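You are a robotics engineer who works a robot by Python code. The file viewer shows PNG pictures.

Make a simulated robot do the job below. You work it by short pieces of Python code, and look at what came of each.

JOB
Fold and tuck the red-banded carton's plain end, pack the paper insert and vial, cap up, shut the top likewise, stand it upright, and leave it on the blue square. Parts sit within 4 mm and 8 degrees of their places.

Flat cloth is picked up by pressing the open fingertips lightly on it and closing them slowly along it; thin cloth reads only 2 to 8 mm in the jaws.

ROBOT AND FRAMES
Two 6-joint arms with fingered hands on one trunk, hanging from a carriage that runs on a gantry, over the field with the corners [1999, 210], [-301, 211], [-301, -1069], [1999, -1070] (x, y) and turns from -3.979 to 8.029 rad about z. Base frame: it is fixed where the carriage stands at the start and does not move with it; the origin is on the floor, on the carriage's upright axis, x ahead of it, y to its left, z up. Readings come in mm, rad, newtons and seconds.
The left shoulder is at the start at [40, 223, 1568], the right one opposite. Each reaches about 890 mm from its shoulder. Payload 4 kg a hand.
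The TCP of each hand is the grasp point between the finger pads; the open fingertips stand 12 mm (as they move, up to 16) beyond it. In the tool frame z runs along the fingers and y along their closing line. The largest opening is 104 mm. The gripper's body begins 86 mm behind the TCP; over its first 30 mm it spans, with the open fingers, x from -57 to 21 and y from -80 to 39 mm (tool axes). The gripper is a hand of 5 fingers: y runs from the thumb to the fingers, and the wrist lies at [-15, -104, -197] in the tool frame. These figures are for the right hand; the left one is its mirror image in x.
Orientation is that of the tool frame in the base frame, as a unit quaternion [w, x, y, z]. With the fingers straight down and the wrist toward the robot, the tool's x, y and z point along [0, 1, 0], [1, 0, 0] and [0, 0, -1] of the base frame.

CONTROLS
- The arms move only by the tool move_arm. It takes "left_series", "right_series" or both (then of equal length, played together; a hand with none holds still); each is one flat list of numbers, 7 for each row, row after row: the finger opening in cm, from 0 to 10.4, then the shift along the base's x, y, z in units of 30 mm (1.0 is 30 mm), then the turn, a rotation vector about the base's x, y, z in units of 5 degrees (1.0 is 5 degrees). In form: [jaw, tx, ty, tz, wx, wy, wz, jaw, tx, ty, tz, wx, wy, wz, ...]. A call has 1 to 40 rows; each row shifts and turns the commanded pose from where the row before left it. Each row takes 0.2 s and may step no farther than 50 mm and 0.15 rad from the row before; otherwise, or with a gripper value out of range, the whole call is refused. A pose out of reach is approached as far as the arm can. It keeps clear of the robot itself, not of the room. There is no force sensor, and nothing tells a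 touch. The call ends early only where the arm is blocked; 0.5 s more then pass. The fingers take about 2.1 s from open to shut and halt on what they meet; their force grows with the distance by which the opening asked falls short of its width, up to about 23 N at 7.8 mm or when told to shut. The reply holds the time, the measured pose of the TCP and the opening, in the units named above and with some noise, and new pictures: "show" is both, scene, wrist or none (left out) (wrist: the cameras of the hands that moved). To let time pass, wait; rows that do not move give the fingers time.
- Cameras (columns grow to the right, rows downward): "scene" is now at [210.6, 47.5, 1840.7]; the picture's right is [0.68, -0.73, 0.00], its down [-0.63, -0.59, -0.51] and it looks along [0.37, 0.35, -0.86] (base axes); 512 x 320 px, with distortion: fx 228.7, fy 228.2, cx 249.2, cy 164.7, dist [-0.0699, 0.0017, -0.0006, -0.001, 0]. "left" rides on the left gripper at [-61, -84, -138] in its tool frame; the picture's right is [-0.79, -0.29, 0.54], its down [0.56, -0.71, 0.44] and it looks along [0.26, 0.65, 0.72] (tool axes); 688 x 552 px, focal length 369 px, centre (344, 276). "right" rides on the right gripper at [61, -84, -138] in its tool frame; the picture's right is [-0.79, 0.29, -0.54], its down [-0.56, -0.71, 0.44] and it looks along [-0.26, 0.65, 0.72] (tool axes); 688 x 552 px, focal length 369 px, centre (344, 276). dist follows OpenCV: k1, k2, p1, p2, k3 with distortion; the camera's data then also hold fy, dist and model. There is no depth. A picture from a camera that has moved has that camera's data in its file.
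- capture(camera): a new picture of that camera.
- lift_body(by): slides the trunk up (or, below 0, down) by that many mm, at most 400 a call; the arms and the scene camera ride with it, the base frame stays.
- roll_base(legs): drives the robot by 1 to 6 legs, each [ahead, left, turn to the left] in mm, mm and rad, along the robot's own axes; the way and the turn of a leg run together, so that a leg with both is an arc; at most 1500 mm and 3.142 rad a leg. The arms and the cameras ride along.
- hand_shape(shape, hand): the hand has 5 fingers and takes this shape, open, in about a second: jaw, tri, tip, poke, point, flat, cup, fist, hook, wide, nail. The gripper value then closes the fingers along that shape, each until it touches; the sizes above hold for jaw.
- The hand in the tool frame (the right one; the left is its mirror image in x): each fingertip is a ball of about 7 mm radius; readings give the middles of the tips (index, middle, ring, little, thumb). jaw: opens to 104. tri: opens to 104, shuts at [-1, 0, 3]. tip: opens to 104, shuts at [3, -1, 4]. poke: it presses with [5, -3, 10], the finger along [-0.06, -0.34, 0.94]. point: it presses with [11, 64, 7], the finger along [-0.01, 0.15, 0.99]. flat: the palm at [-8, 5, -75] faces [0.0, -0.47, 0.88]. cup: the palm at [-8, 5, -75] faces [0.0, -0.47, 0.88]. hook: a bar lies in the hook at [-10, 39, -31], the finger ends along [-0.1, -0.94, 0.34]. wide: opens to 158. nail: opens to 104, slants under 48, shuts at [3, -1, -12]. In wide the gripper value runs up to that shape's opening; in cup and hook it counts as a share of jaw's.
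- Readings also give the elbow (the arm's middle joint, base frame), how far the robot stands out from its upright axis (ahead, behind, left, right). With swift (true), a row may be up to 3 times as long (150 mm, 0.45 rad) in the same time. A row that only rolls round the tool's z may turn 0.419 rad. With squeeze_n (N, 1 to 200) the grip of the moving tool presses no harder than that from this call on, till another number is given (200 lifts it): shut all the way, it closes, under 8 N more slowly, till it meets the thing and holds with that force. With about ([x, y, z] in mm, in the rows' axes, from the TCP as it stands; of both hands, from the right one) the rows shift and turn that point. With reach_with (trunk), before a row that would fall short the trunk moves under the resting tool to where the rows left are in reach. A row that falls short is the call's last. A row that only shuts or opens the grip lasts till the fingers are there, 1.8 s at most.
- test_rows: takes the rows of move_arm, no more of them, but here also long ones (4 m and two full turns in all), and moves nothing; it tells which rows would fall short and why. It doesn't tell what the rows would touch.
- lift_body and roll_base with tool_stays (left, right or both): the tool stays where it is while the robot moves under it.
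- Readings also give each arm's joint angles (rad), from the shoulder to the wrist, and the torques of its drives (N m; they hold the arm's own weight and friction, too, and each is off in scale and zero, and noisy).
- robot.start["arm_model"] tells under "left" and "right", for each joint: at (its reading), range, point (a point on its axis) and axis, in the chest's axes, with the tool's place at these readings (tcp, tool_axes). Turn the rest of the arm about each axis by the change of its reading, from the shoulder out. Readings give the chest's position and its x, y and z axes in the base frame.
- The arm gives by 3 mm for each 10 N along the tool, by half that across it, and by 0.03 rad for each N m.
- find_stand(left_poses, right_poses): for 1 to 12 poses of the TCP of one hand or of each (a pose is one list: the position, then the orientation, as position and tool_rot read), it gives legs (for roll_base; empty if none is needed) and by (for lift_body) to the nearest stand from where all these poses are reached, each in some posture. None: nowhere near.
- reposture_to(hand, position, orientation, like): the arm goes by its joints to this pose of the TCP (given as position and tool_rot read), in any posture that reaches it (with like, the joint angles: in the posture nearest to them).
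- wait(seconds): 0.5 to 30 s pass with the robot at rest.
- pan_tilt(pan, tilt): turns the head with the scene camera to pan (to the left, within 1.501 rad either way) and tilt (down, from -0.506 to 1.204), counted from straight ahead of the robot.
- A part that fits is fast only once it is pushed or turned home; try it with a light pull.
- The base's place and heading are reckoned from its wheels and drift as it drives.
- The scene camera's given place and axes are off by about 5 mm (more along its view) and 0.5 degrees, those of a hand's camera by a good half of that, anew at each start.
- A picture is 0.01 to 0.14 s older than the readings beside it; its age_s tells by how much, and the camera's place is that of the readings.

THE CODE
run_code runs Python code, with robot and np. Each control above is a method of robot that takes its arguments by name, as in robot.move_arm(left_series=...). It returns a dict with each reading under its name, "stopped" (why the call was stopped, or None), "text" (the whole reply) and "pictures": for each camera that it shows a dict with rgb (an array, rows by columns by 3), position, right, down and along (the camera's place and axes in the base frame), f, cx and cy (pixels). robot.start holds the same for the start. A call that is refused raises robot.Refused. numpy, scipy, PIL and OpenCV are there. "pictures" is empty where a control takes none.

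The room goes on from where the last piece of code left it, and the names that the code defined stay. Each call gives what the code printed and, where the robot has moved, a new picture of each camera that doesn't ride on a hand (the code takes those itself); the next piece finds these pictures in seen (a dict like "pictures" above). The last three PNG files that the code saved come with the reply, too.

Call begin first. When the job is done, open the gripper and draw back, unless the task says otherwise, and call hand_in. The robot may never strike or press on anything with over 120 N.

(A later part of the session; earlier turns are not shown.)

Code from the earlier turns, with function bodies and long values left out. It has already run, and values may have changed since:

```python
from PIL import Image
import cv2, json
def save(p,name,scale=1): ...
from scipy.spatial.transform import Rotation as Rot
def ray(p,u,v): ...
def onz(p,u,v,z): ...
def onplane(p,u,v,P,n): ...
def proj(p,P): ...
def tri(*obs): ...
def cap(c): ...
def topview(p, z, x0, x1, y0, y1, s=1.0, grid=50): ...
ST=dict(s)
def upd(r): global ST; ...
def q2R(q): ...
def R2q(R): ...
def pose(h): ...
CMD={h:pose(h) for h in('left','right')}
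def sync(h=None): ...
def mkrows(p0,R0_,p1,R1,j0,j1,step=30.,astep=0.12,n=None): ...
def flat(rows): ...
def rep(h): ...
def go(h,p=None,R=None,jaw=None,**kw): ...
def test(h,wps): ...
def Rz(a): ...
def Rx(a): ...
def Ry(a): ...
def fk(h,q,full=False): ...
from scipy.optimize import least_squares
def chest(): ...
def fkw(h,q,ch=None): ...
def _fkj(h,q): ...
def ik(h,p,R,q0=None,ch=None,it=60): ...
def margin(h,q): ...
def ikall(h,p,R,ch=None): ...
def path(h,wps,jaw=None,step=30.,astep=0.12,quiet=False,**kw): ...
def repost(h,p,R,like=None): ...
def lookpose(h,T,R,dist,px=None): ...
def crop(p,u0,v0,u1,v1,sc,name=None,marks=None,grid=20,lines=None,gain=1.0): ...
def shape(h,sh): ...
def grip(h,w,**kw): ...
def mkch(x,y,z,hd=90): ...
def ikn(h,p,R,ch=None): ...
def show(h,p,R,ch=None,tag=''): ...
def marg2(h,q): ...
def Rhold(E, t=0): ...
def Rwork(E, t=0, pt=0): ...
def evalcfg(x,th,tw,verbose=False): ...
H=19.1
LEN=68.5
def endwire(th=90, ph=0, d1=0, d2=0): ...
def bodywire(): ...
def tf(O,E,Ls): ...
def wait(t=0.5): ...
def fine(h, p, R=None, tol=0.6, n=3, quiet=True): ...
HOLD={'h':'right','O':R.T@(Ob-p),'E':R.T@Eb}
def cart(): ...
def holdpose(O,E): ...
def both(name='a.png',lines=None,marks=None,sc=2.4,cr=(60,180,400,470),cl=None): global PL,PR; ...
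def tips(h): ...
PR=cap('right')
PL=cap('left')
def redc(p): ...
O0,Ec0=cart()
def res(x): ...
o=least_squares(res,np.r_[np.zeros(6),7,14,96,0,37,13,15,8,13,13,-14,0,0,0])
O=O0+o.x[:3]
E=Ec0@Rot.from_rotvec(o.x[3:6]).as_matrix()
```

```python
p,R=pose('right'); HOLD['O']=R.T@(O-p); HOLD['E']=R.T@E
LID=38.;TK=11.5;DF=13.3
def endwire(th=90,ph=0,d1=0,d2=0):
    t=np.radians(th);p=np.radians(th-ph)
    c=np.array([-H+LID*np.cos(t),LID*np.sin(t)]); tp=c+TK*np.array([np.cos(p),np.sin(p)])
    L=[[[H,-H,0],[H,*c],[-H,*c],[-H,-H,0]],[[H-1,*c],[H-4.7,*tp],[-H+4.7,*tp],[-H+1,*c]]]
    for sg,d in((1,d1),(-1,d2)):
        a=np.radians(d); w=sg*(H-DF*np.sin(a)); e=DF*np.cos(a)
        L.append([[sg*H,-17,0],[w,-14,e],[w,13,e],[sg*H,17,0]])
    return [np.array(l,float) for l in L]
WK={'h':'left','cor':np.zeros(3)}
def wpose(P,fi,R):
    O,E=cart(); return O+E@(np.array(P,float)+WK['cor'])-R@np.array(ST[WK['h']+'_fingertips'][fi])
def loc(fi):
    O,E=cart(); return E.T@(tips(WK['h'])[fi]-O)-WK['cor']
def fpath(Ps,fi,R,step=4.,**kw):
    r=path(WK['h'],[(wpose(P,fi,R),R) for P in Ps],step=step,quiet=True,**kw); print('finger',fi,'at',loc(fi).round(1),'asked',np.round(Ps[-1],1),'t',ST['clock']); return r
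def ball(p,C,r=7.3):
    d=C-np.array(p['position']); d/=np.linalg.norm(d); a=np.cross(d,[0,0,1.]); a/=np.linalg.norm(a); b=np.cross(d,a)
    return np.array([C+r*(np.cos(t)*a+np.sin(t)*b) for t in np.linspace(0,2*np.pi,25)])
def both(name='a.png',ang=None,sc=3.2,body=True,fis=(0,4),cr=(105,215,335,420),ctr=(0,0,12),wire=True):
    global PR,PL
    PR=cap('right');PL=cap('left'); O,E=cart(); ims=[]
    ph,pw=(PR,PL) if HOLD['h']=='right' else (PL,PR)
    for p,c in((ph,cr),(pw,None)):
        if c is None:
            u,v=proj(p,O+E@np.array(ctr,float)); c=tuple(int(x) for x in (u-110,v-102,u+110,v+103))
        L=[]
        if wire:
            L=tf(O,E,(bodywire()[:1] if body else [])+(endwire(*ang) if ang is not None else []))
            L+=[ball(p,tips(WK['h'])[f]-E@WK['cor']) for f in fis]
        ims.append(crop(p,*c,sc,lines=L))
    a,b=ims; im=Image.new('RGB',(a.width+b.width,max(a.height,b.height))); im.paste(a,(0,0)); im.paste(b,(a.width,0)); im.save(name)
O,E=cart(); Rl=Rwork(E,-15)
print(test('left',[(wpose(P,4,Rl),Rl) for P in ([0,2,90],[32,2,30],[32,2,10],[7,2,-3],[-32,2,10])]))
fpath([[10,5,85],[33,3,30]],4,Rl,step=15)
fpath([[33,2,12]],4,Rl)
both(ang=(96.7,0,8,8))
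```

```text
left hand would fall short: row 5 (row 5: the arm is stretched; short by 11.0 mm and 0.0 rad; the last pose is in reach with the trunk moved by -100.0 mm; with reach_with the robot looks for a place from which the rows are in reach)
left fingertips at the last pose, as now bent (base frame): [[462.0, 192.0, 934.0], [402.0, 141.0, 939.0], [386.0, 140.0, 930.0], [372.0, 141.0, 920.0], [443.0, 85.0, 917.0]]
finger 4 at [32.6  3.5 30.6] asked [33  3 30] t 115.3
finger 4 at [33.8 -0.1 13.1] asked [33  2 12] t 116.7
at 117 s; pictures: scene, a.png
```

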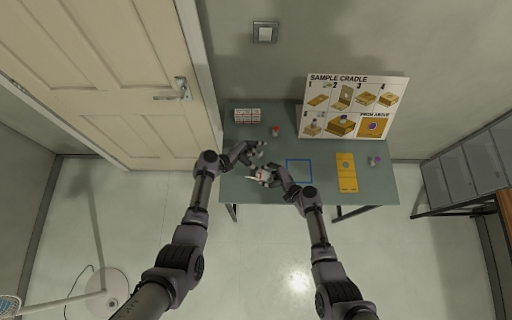

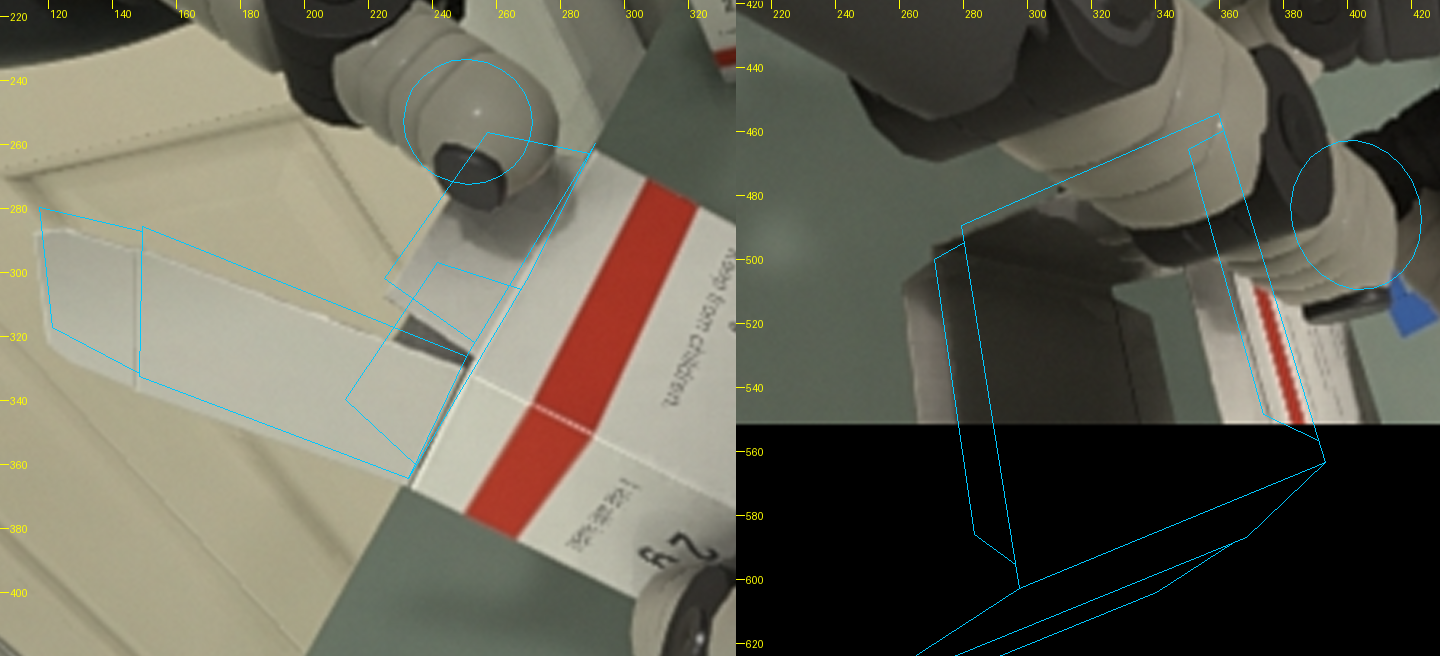

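```python
B1_,B2_=8.1,16.1
def redcontour(p,poly,margin=12):
    a=np.asarray(p['rgb']).astype(np.float32); s_=a.sum(2)+30
    red=(a[...,0]-0.5*(a[...,1]+a[...,2]))
    u0,v0=np.maximum(poly.min(0)-margin,0).astype(int); u1,v1=(poly.max(0)+margin).astype(int)
    sub=red[v0:v1,u0:u1]; k=4
    big=cv2.resize(sub,None,fx=k,fy=k,interpolation=cv2.INTER_CUBIC)
    hi=np.percentile(big[big>40],60); m=(big>(hi+8)/2).astype(np.uint8)
    cs,_=cv2.findContours(m,cv2.RETR_EXTERNAL,cv2.CHAIN_APPROX_NONE)
    cs=[c for c in cs if cv2.contourArea(c)>300]
    c=np.vstack([c[:,0] for c in cs]).astype(float)
    return ((c+0.5)/k-0.5+[u0,v0])[::3]
def segd(Q,poly):
    A=poly;B=np.roll(poly,-1,0); D=B-A
    t=np.clip(((Q[:,None]-A)*D).sum(2)/(D*D).sum(1),0,1); X=A+t[...,None]*D
    return np.linalg.norm(Q[:,None]-X,axis=2).min(1)
BAND=np.array([[H,H,-B1_],[H,-H,-B1_],[-H,-H,-B1_],[-H,-H,-B2_],[H,-H,-B2_],[H,H,-B2_]])
HREF={'O':HOLD['O'].copy(),'E':HOLD['E'].copy()}
def track(p=None,verbose=True,piv=np.array([0,0,-38.])):
    h=HOLD['h']; p=p or cap(h); ph,Rh=pose(h); O0=ph+Rh@HREF['O'];E0_=Rh@HREF['E']
    Q=redcontour(p,proj(p,cart()[0]+BAND@cart()[1].T))
    def mk(x):
        E=E0_@Rot.from_rotvec(np.radians(x[3:])).as_matrix(); return O0+E0_@(piv+x[:3])-E@piv,E
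    def f(x):
        O,E=mk(x); d=segd(Q,proj(p,O+BAND@E.T)); return np.r_[np.sqrt(2*(np.sqrt(1+d*d/0.5)-1))*0.5,x[:3]/1.0,x[3:]/2.5]
    o=least_squares(f,np.zeros(6),diff_step=None); O,E=mk(o.x)
    HOLD['O']=Rh.T@(O-ph);HOLD['E']=Rh.T@E
    if verbose: print('track',o.x.round(1),'rim shift',(E0_.T@(O-O0)).round(1),'med',np.median(segd(Q,proj(p,O+BAND@E.T))).round(2),'w',ST[h+'_gripper_width'])
track()
both(ang=(96.7,0,8,8),wire=True)
```

```text
track [-0.2 -0.5 -0.8  1.1  0.2 -1.1] rim shift [-0.1 -1.2 -0.8] med 0.09 w 32.5
at 117 s; pictures: a.png
```

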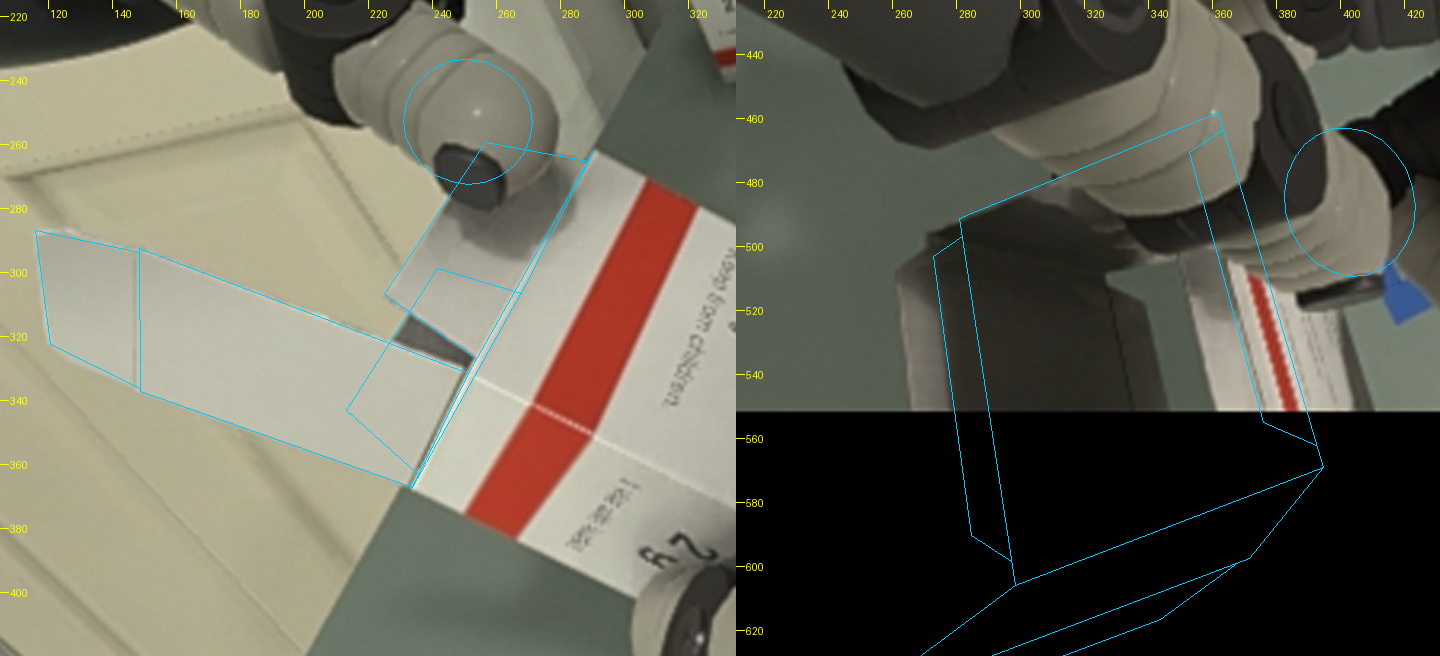

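```python
WK['cor']=np.array([0,0,1.5])
def dustpath(sg,a0,a1,u=0,r=8.5,s_=9.,n=None):
    out=[]
    for a in np.linspace(a0,a1,n or int(abs(a1-a0)/15)+2):
        t=np.radians(a); out.append([sg*(H-s_*np.sin(t)+r*np.cos(t)),u,s_*np.cos(t)+r*np.sin(t)])
    return out
fpath(dustpath(1,0,50),4,Rl); track(); both('a.png',ang=(96.7,0,50,8))
fpath(dustpath(1,50,100),4,Rl); track(); both('b.png',ang=(96.7,0,100,8))
fpath([[9,2,32]],4,Rl); track(); both('c.png',ang=(96.7,0,60,8))
```

```text
finger 4 at [20.8 -0.4 11.9] asked [17.7  0.  12.3] t 118.4
track [-0.1 -0.4 -0.5  0.5 -0.1 -1.1] rim shift [-0.2 -0.7 -0.5] med 0.09 w 32.3
finger 4 at [ 9.5 -0.2  7. ] asked [8.8 0.  6.8] t 119.8
track [ 0.  -0.5 -0.6  0.7  0.2 -0.7] rim shift [ 0.1 -1.  -0.6] med 0.09 w 33.0
finger 4 at [ 9.9  2.1 32.5] asked [ 9  2 32] t 121.7
track [-0.1 -0.4 -0.6  0.6  0.2 -0.8] rim shift [ 0.1 -0.8 -0.6] med 0.09 w 33.0
at 122 s; pictures: scene, a.png, b.png, c.png
```

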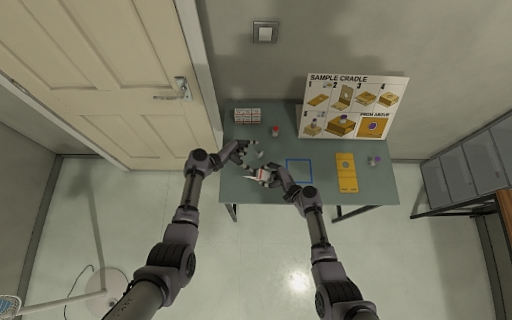

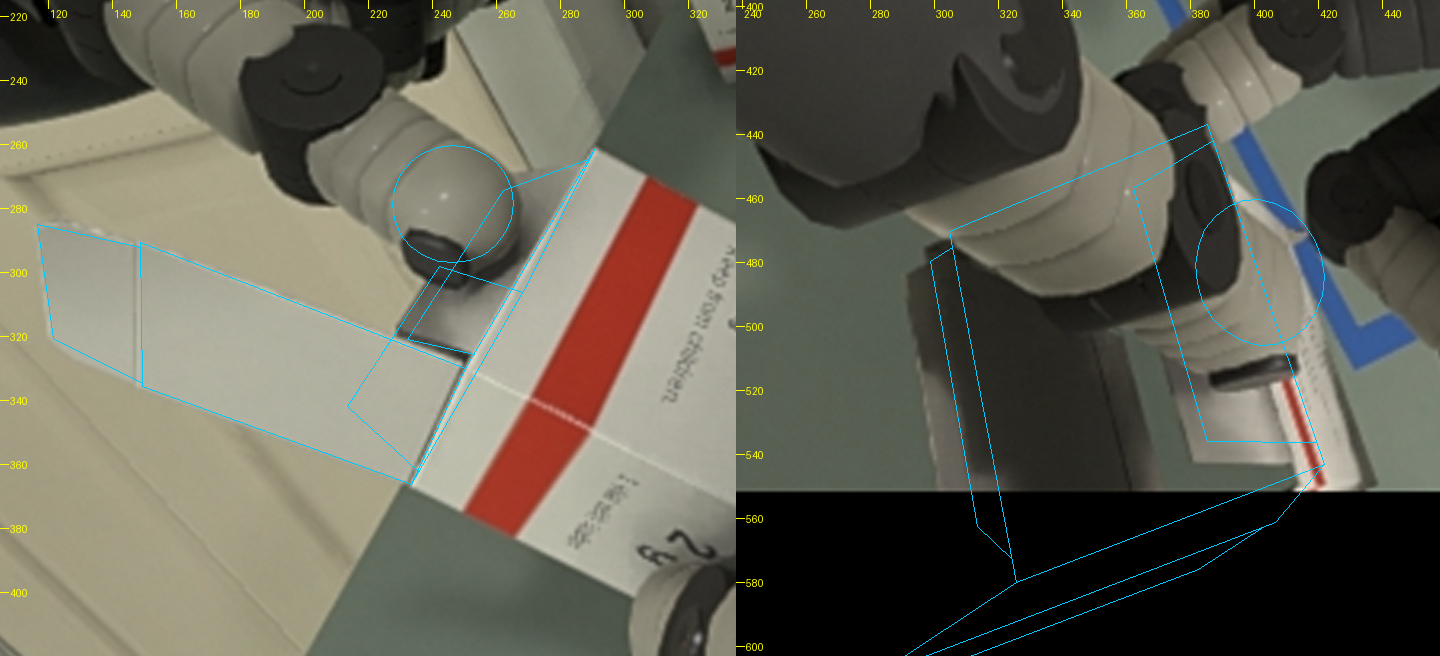

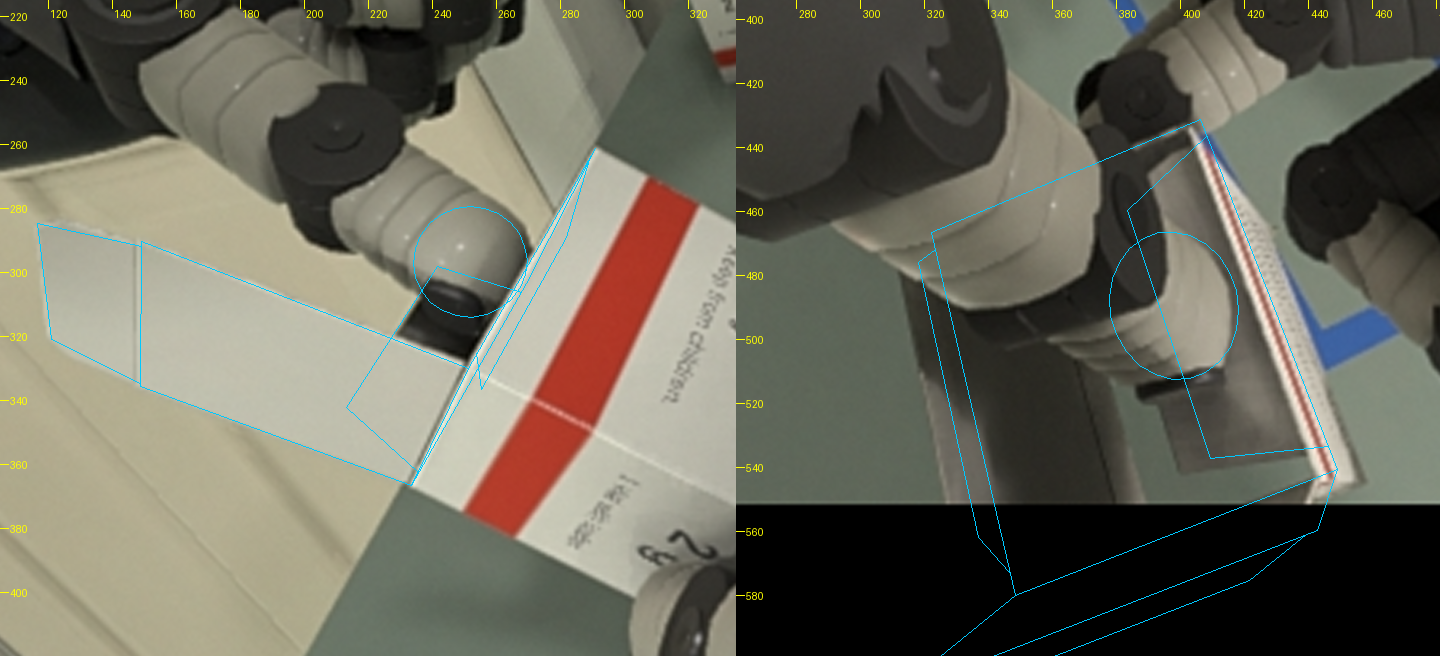

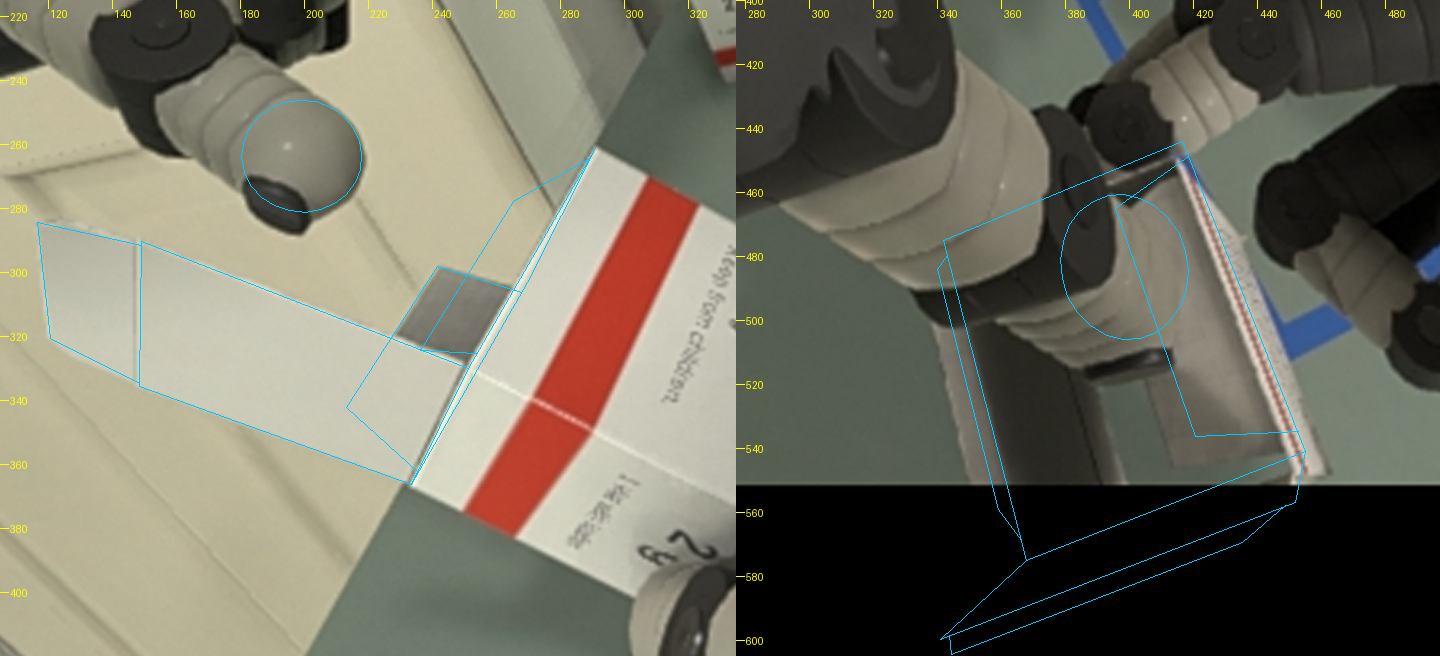

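```python
fpath([[5,5,60]],4,Rl,step=10)
sh=np.array([0,-35,8.])
print(test('right',[(CMD['right'][0]+sh,None)]))
go('right',CMD['right'][0]+sh,step=12)
track()
Rl=Rwork(cart()[1],-8)
Ps=[[0,2,40],[-33,1,30],[-33,0,11]]+dustpath(-1,0,97)+[[-9,2,32]]
print(test('left',[(wpose(P,4,Rl),Rl) for P in Ps]))
```

```text
finger 4 at [ 6.1  3.9 60.6] asked [ 5  5 60] t 122.8
every row is in reach
right fingertips at the last pose, as now bent (base frame): [[493.0, 66.0, 918.0], [502.0, 66.0, 904.0], [566.0, 29.0, 924.0], [578.0, 26.0, 913.0], [491.0, 19.0, 907.0]]
right pos [497.   42.4 912.9] err [ 0.534 -1.988  0.82 ] aerr [-0.  -0.  -0.3] w 33.0 t 123.9
track [ 1.1  1.3 -1.7  0.5  0.1 -0.8] rim shift [ 1.1  1.  -1.7] med 0.08 w 33.0
every row is in reach
left fingertips at the last pose, as now bent (base frame): [[463.0, 153.0, 977.0], [404.0, 101.0, 988.0], [387.0, 101.0, 981.0], [372.0, 102.0, 972.0], [443.0, 46.0, 959.0]]
at 124 s; pictures: scene
```

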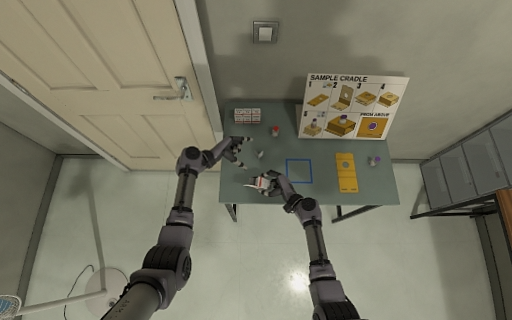

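```python
def look(name='a.png',**kw):
    wait(0.5); track(); both(name,**kw); print('index',loc(0).round(1),'thumb',loc(4).round(1))
wait(0.5); track()
fpath([[0,2,40],[-33,1,30]],4,Rl,step=10)
fpath([[-33,0,11]],4,Rl)
look('a.png',ang=(96.7,0,90,8))
fpath(dustpath(-1,0,97),4,Rl)
look('b.png',ang=(96.7,0,90,97))
fpath([[-9,2,32],[0,6,65]],4,Rl,step=8)
look('c.png',ang=(96.7,0,90,90))
```

```text
track [ 1.1 -0.6 -1.9  0.5  0.2  0.1] rim shift [ 1.2 -0.9 -1.9] med 0.11 w 33.0
finger 4 at [-32.3   0.   27.9] asked [-33   1  30] t 126.4
finger 4 at [-33.4  -1.9  10.8] asked [-33   0  11] t 128.0
track [ 1.2 -0.7 -2.   0.5  0.2  0.2] rim shift [ 1.3 -1.  -2. ] med 0.12 w 33.0
index [-22.2 108.6  11.6] thumb [-33.6  -1.9  11.1]
finger 4 at [-9.2  0.6  7.1] asked [-9.1  0.   7.3] t 130.6
track [ 1.1 -0.7 -2.1  0.7  0.3  0.2] rim shift [ 1.3 -1.2 -2.1] med 0.11 w 33.0
index [  1.8 111.2   7.8] thumb [-9.3  0.8  7.3]
finger 4 at [ 1.5  6.2 66.1] asked [ 0  6 65] t 133.3
track [ 1.1 -0.7 -2.   0.6  0.2  0.2] rim shift [ 1.3 -1.1 -2. ] med 0.11 w 33.0
index [ 13.2 116.5  66.5] thumb [ 1.8  6.  65.7]
at 134 s; pictures: scene, a.png, b.png, c.png
```

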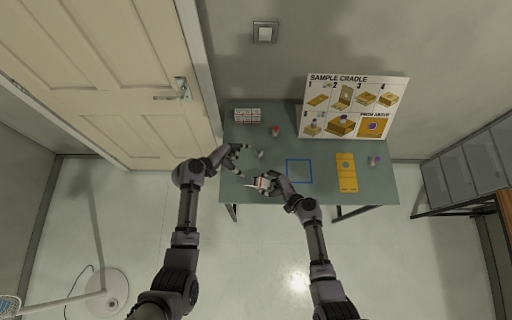

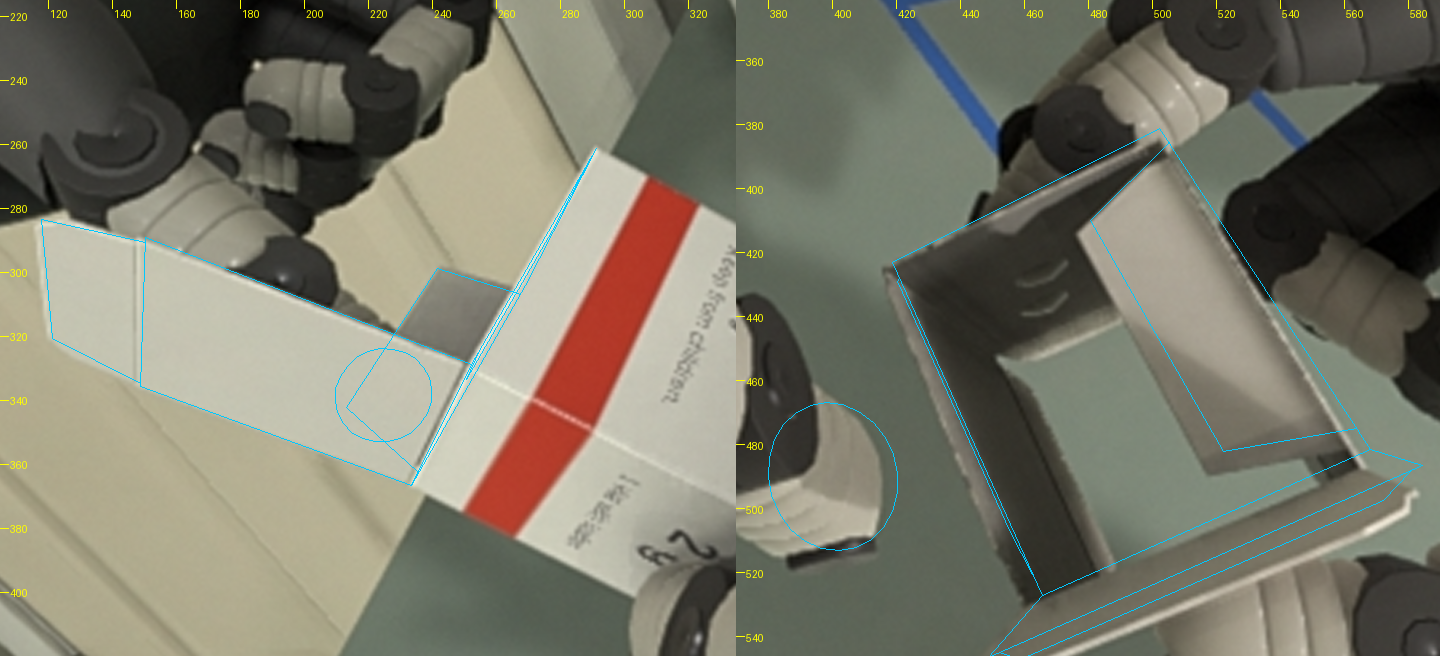

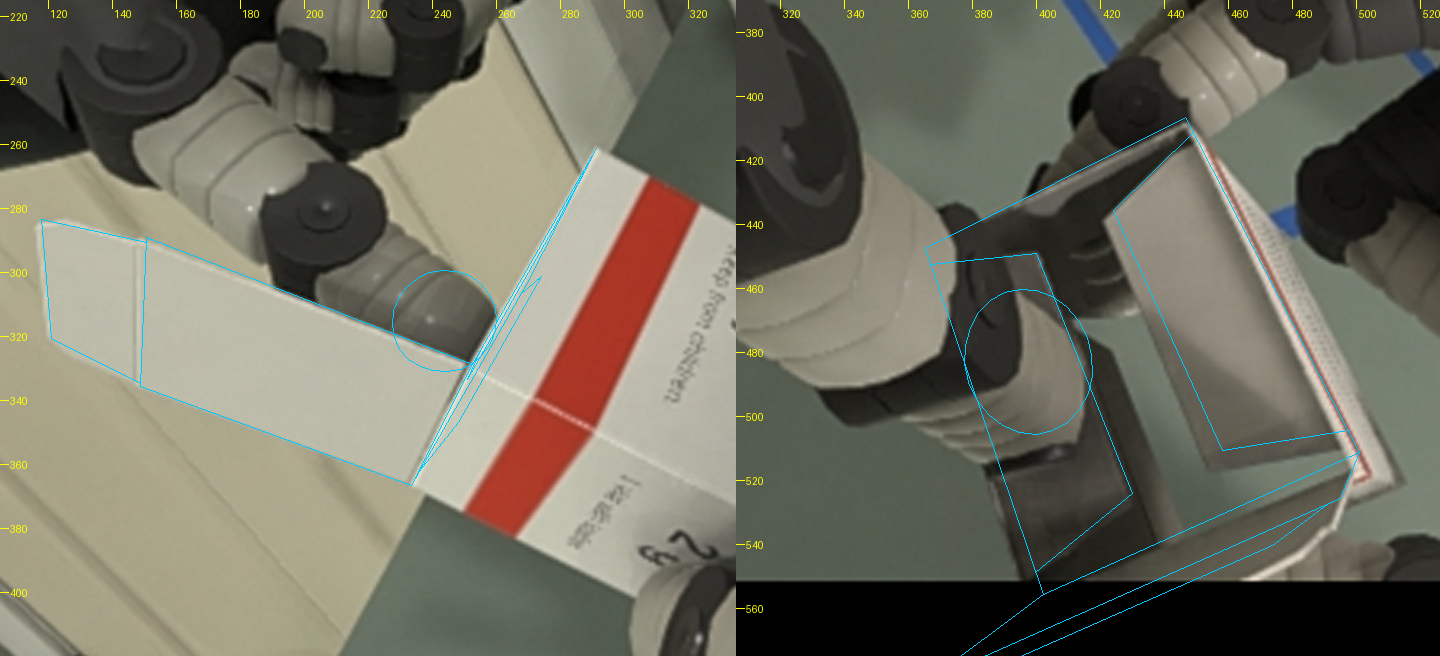

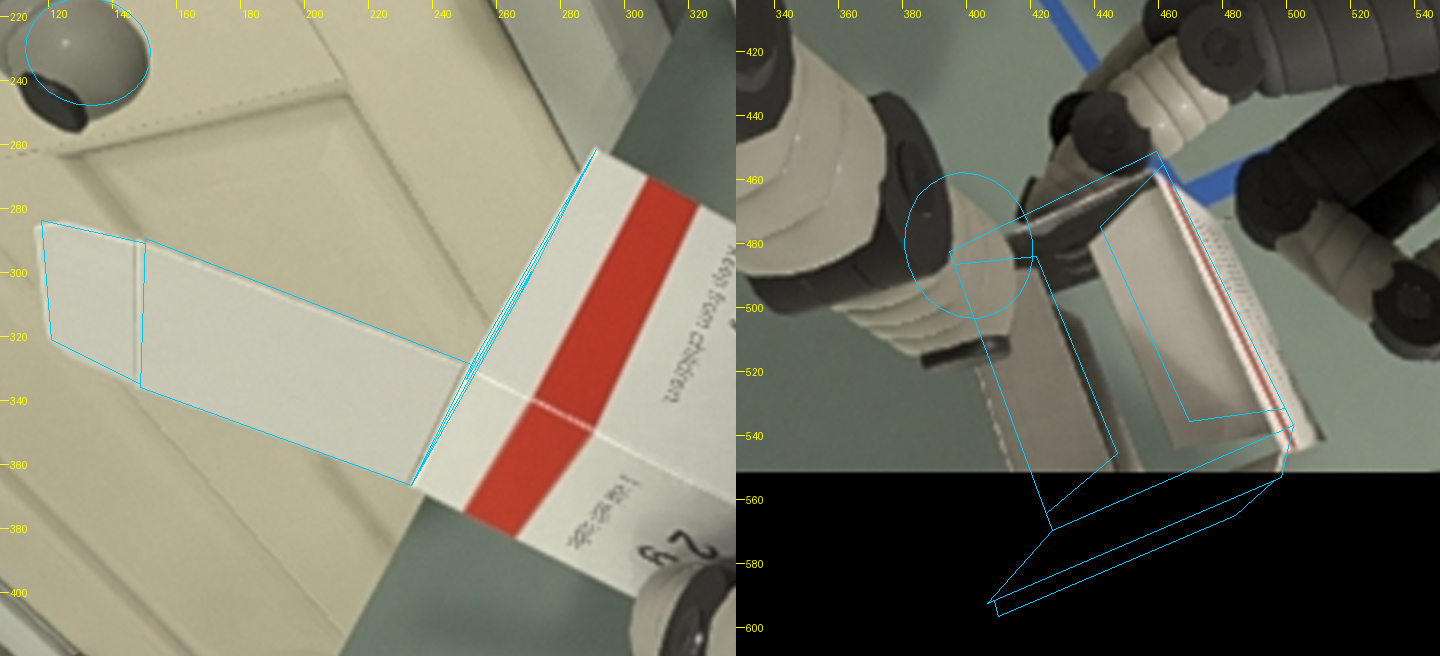

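```python
for h,P_ in(('right',PR),('left',PL)):
    p,R=pose(h); print(h,R.T@(np.array(P_['position'])-p),(R.T@np.array([P_['right'],P_['down'],P_['along']]).T).T.round(4).tolist())
fpath([[0,6,75]],4,Rl,step=8)
grip('left',6.0); wait(0.5); print(ST['left_fingertips'])
Rl=Rwork(cart()[1],-12)
def lidpath(t0,t1,s_=30.,r=8.,w=0):
    out=[]
    for a in np.linspace(t0,t1,int(abs(t1-t0)/10)+2):
        t=np.radians(a); out.append([w,-H+s_*np.cos(t)-r*np.sin(t),0.5+s_*np.sin(t)+r*np.cos(t)])
    return out
Ps=[[0,-45,72],[0,-42,36]]
print(test('left',[(wpose(P,4,Rl),Rl) for P in Ps+lidpath(100,0)+[[0,28,-7]]]))
fpath(Ps,4,Rl,step=8)
look('a.png',ang=(96.7,0,90,90),cr=(90,220,320,425))
```

```text
right [  59.842  -85.524 -139.526] [[-0.7886, 0.289, -0.5428], [-0.5579, -0.7075, 0.4338], [-0.2587, 0.645, 0.7192]]
left [ -60.262  -84.792 -136.931] [[-0.7882, -0.2893, 0.5432], [0.5585, -0.7069, 0.434], [0.2584, 0.6455, 0.7187]]
finger 4 at [ 1.3  6.2 76.8] asked [ 0  6 75] t 134.6
[[-8.4, 35.8, 4.8], [10.2, -3.7, -47.2], [26.3, -7.7, -54.9], [41.7, -9.6, -62.1], [-0.1, -37.6, 3.2]]
every row is in reach
left fingertips at the last pose, as now bent (base frame): [[492.0, 140.0, 952.0], [435.0, 106.0, 963.0], [419.0, 105.0, 954.0], [404.0, 105.0, 945.0], [477.0, 69.0, 939.0]]
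finger 4 at [  0.9 -42.7  35.4] asked [  0 -42  36] t 140.0
track [ 0.6 -1.  -1.9  0.5  0.2 -0.9] rim shift [ 0.7 -1.3 -1.9] med 0.11 w 31.2
index [ 7.6 30.8 36.4] thumb [  0.3 -42.7  36.1]
at 140 s; pictures: scene, a.png
```

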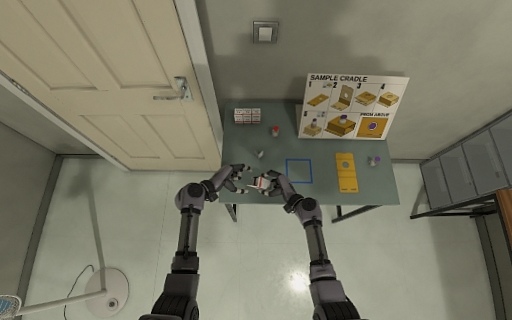

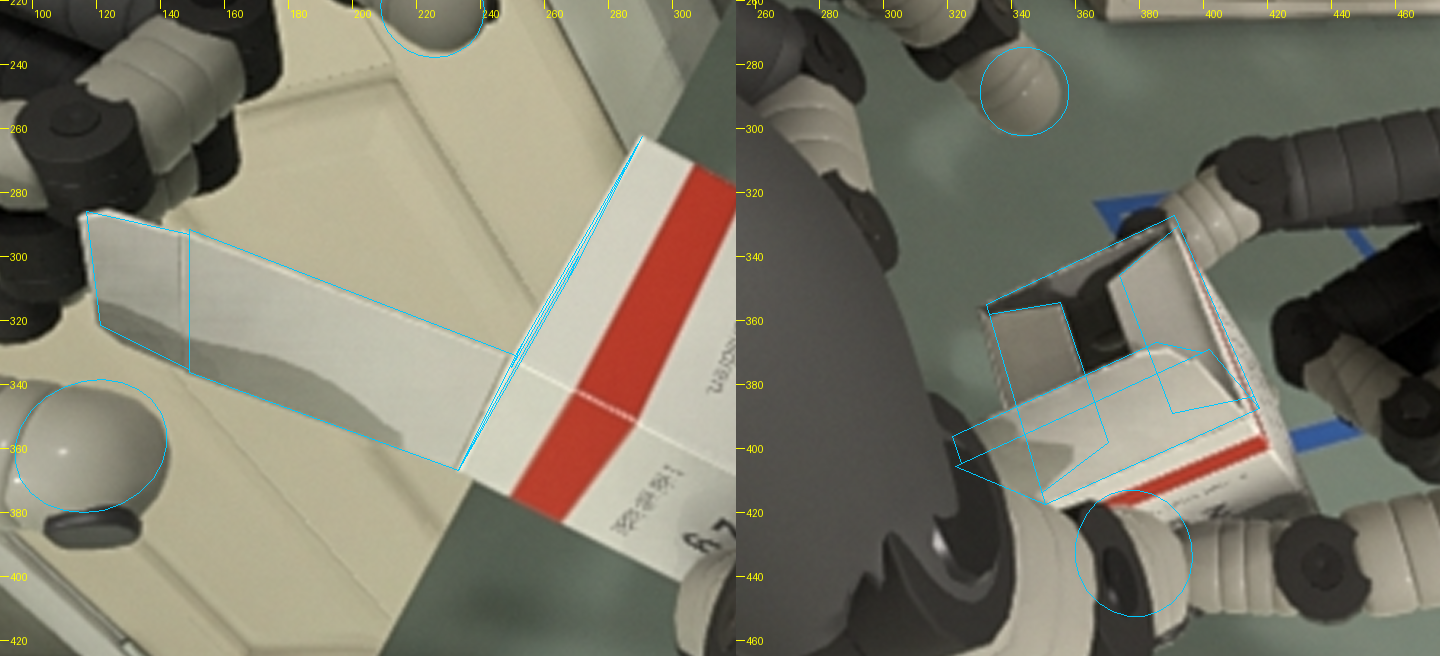

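```python
fpath(lidpath(100,45),4,Rl)
look('a.png',ang=(45,0,90,90),cr=(140,180,370,385))
fpath(lidpath(45,3),4,Rl)
look('b.png',ang=(3,0,90,90),cr=(140,180,370,385))
```

```text
finger 4 at [ 1.4 -4.3 25.3] asked [ 0.  -3.5 27.4] t 144.0
track [ 0.6 -1.  -1.9  0.4  0.2 -0.8] rim shift [ 0.8 -1.2 -1.9] med 0.11 w 31.2
index [ 8.8 69.3 26. ] thumb [ 1.4 -4.3 25.4]
finger 4 at [0.5 8.6 9.3] asked [ 0.  10.4 10.1] t 146.9
track [ 0.6 -0.9 -2.   0.4  0.2 -0.8] rim shift [ 0.8 -1.2 -2. ] med 0.11 w 31.2
index [ 7.8 82.3 10.1] thumb [0.3 8.8 9.6]
at 147 s; pictures: scene, a.png, b.png
```

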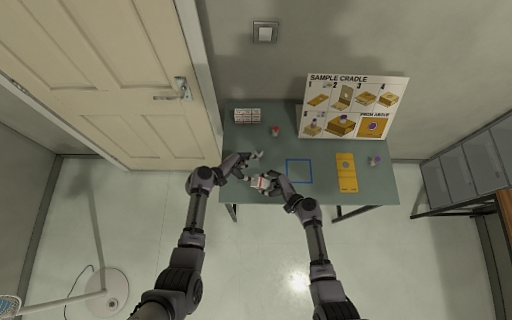

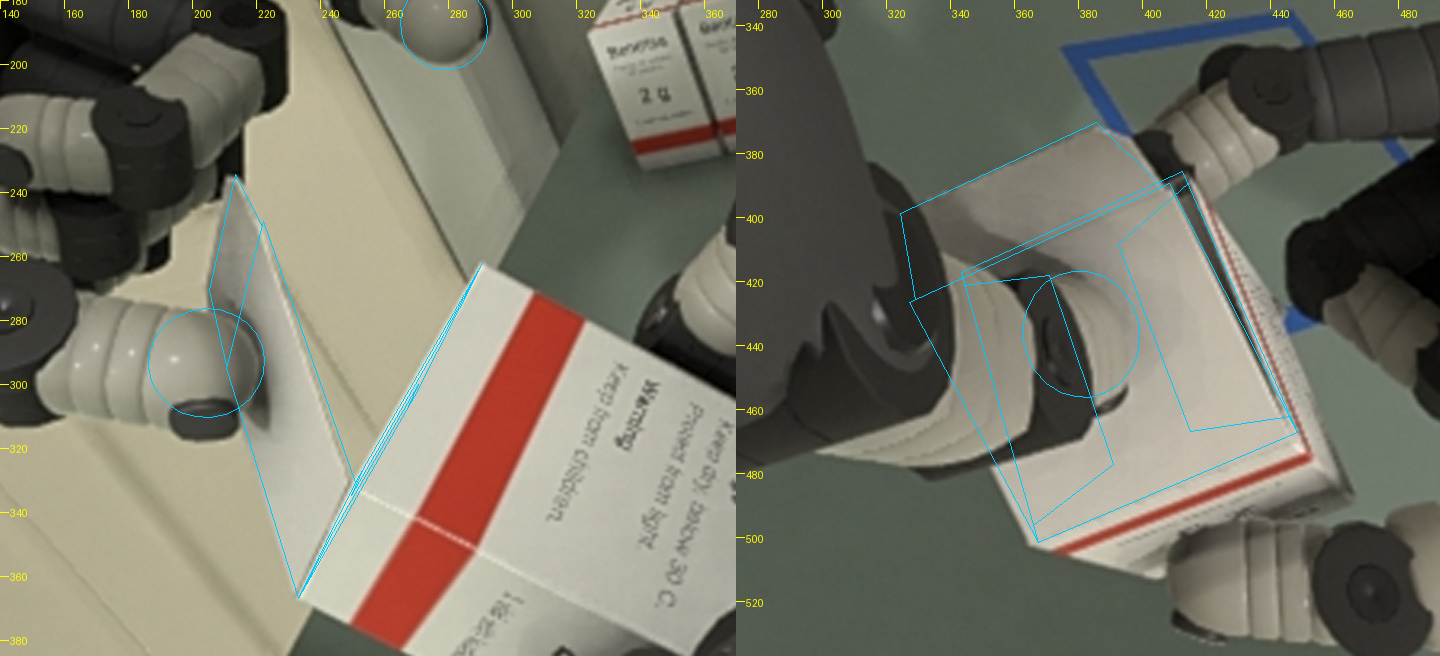

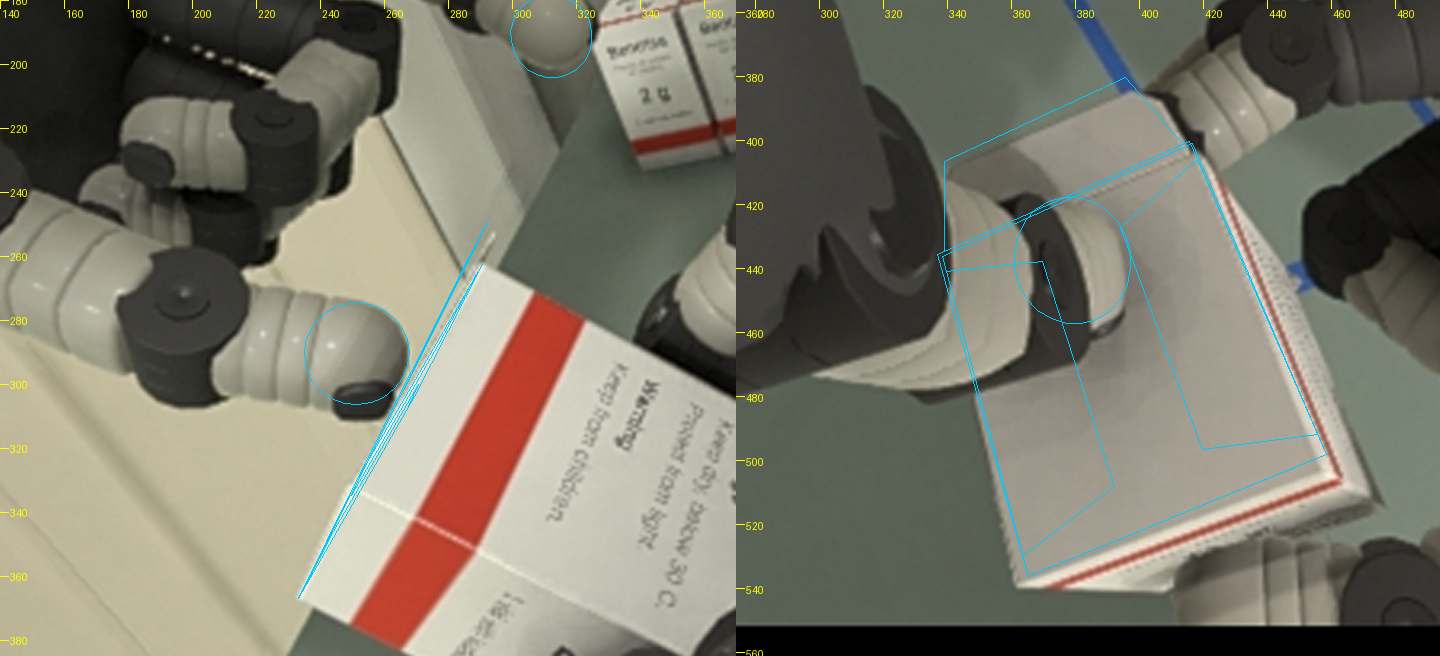

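```python
fpath([[0,9,24]],4,Rl)
fpath([[0,26,22]],0,Rl,step=10)
def tuckpath(p0,p1,s_=7.,r=7.6,th=0,w=0):
    out=[]; t=np.radians(th); C=np.array([-H+LID*np.cos(t),0.5+LID*np.sin(t)])
    for a in np.linspace(p0,p1,int(abs(p1-p0)/15)+2):
        f=np.radians(a-th); out.append([w,*(C+s_*np.array([np.cos(f),-np.sin(f)])+r*np.array([np.sin(f),np.cos(f)]))])
    return out
fpath([[0,26,13]],0,Rl)
look('a.png',ang=(3,0,90,90),cr=(140,180,370,385))
fpath(tuckpath(0,45),0,Rl)
look('b.png',ang=(1,45,90,90),cr=(140,180,370,385))
```

```text
finger 4 at [ 1.4  6.4 23.1] asked [ 0  9 24] t 148.5
finger 0 at [ 0.6 21.9 22.1] asked [ 0 26 22] t 150.7
finger 0 at [ 1.7 24.4 11.8] asked [ 0 26 13] t 151.7
track [ 0.7 -1.  -2.   0.4  0.2 -0.8] rim shift [ 0.8 -1.2 -2. ] med 0.11 w 31.2
index [ 1.6 24.2 11.8] thumb [ -5.7 -49.4  11.4]
finger 0 at [ 2.5 29.6  2.1] asked [ 0.  29.2  0.9] t 153.9
track [ 0.9 -0.7 -2.5  0.1  2.7 -0.3] rim shift [ 2.7 -0.7 -2.6] med 0.1 w 31.4
index [ 0.7 28.2  2.3] thumb [ -7.8 -46.1  -0.6]
at 154 s; pictures: scene, a.png, b.png
```

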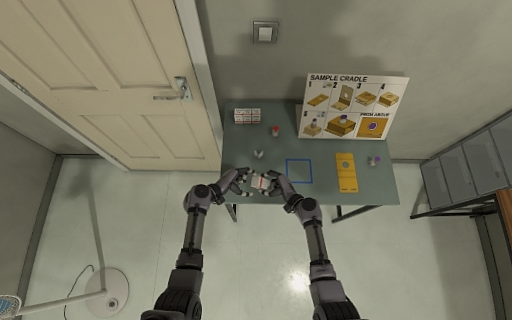

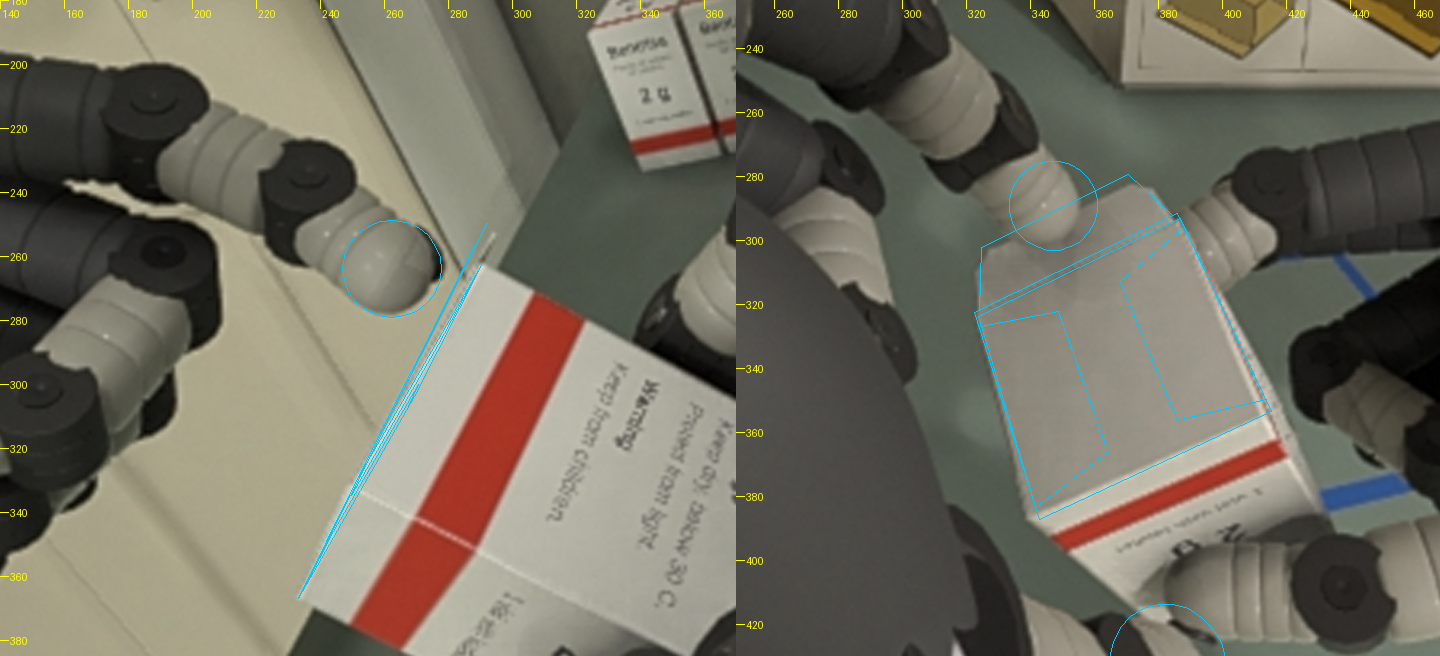

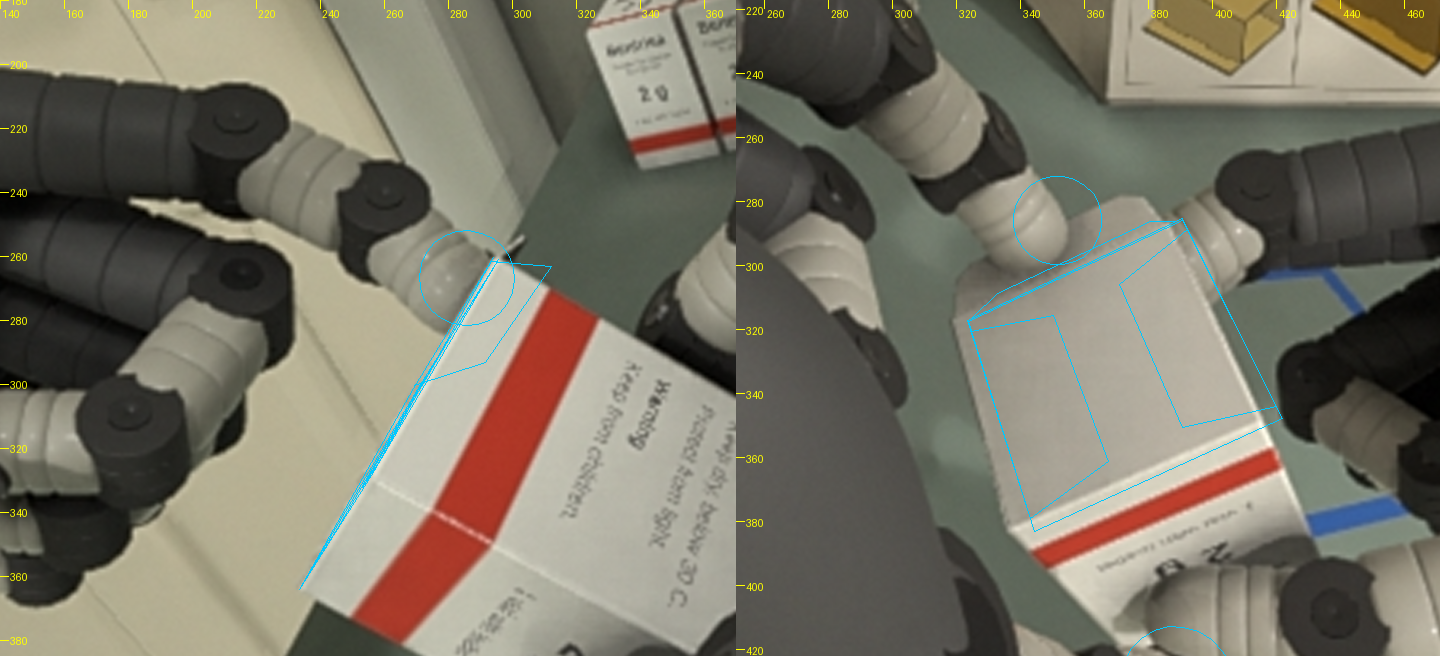

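```python
fpath([[0,30,20]],0,Rl)
look('a.png',ang=(1,15,90,90),cr=(140,180,370,385))
crop(PR,250,220,340,300,10,'b.png',grid=10)
u,v=proj(PL,cart()[0]); crop(PL,int(u-75),int(v-85),int(u+65),int(v+65),7,'c.png',grid=10)
```

```text
finger 0 at [ 1.5 27.9 18.5] asked [ 0 30 20] t 156.6
track [ 1.  -0.8 -2.   0.   0.8 -0.4] rim shift [ 1.6 -0.8 -2. ] med 0.12 w 32.6
index [ 3.2 27.9 18. ] thumb [ -5.6 -46.4  15.7]
at 157 s; pictures: scene, a.png, b.png, c.png
```

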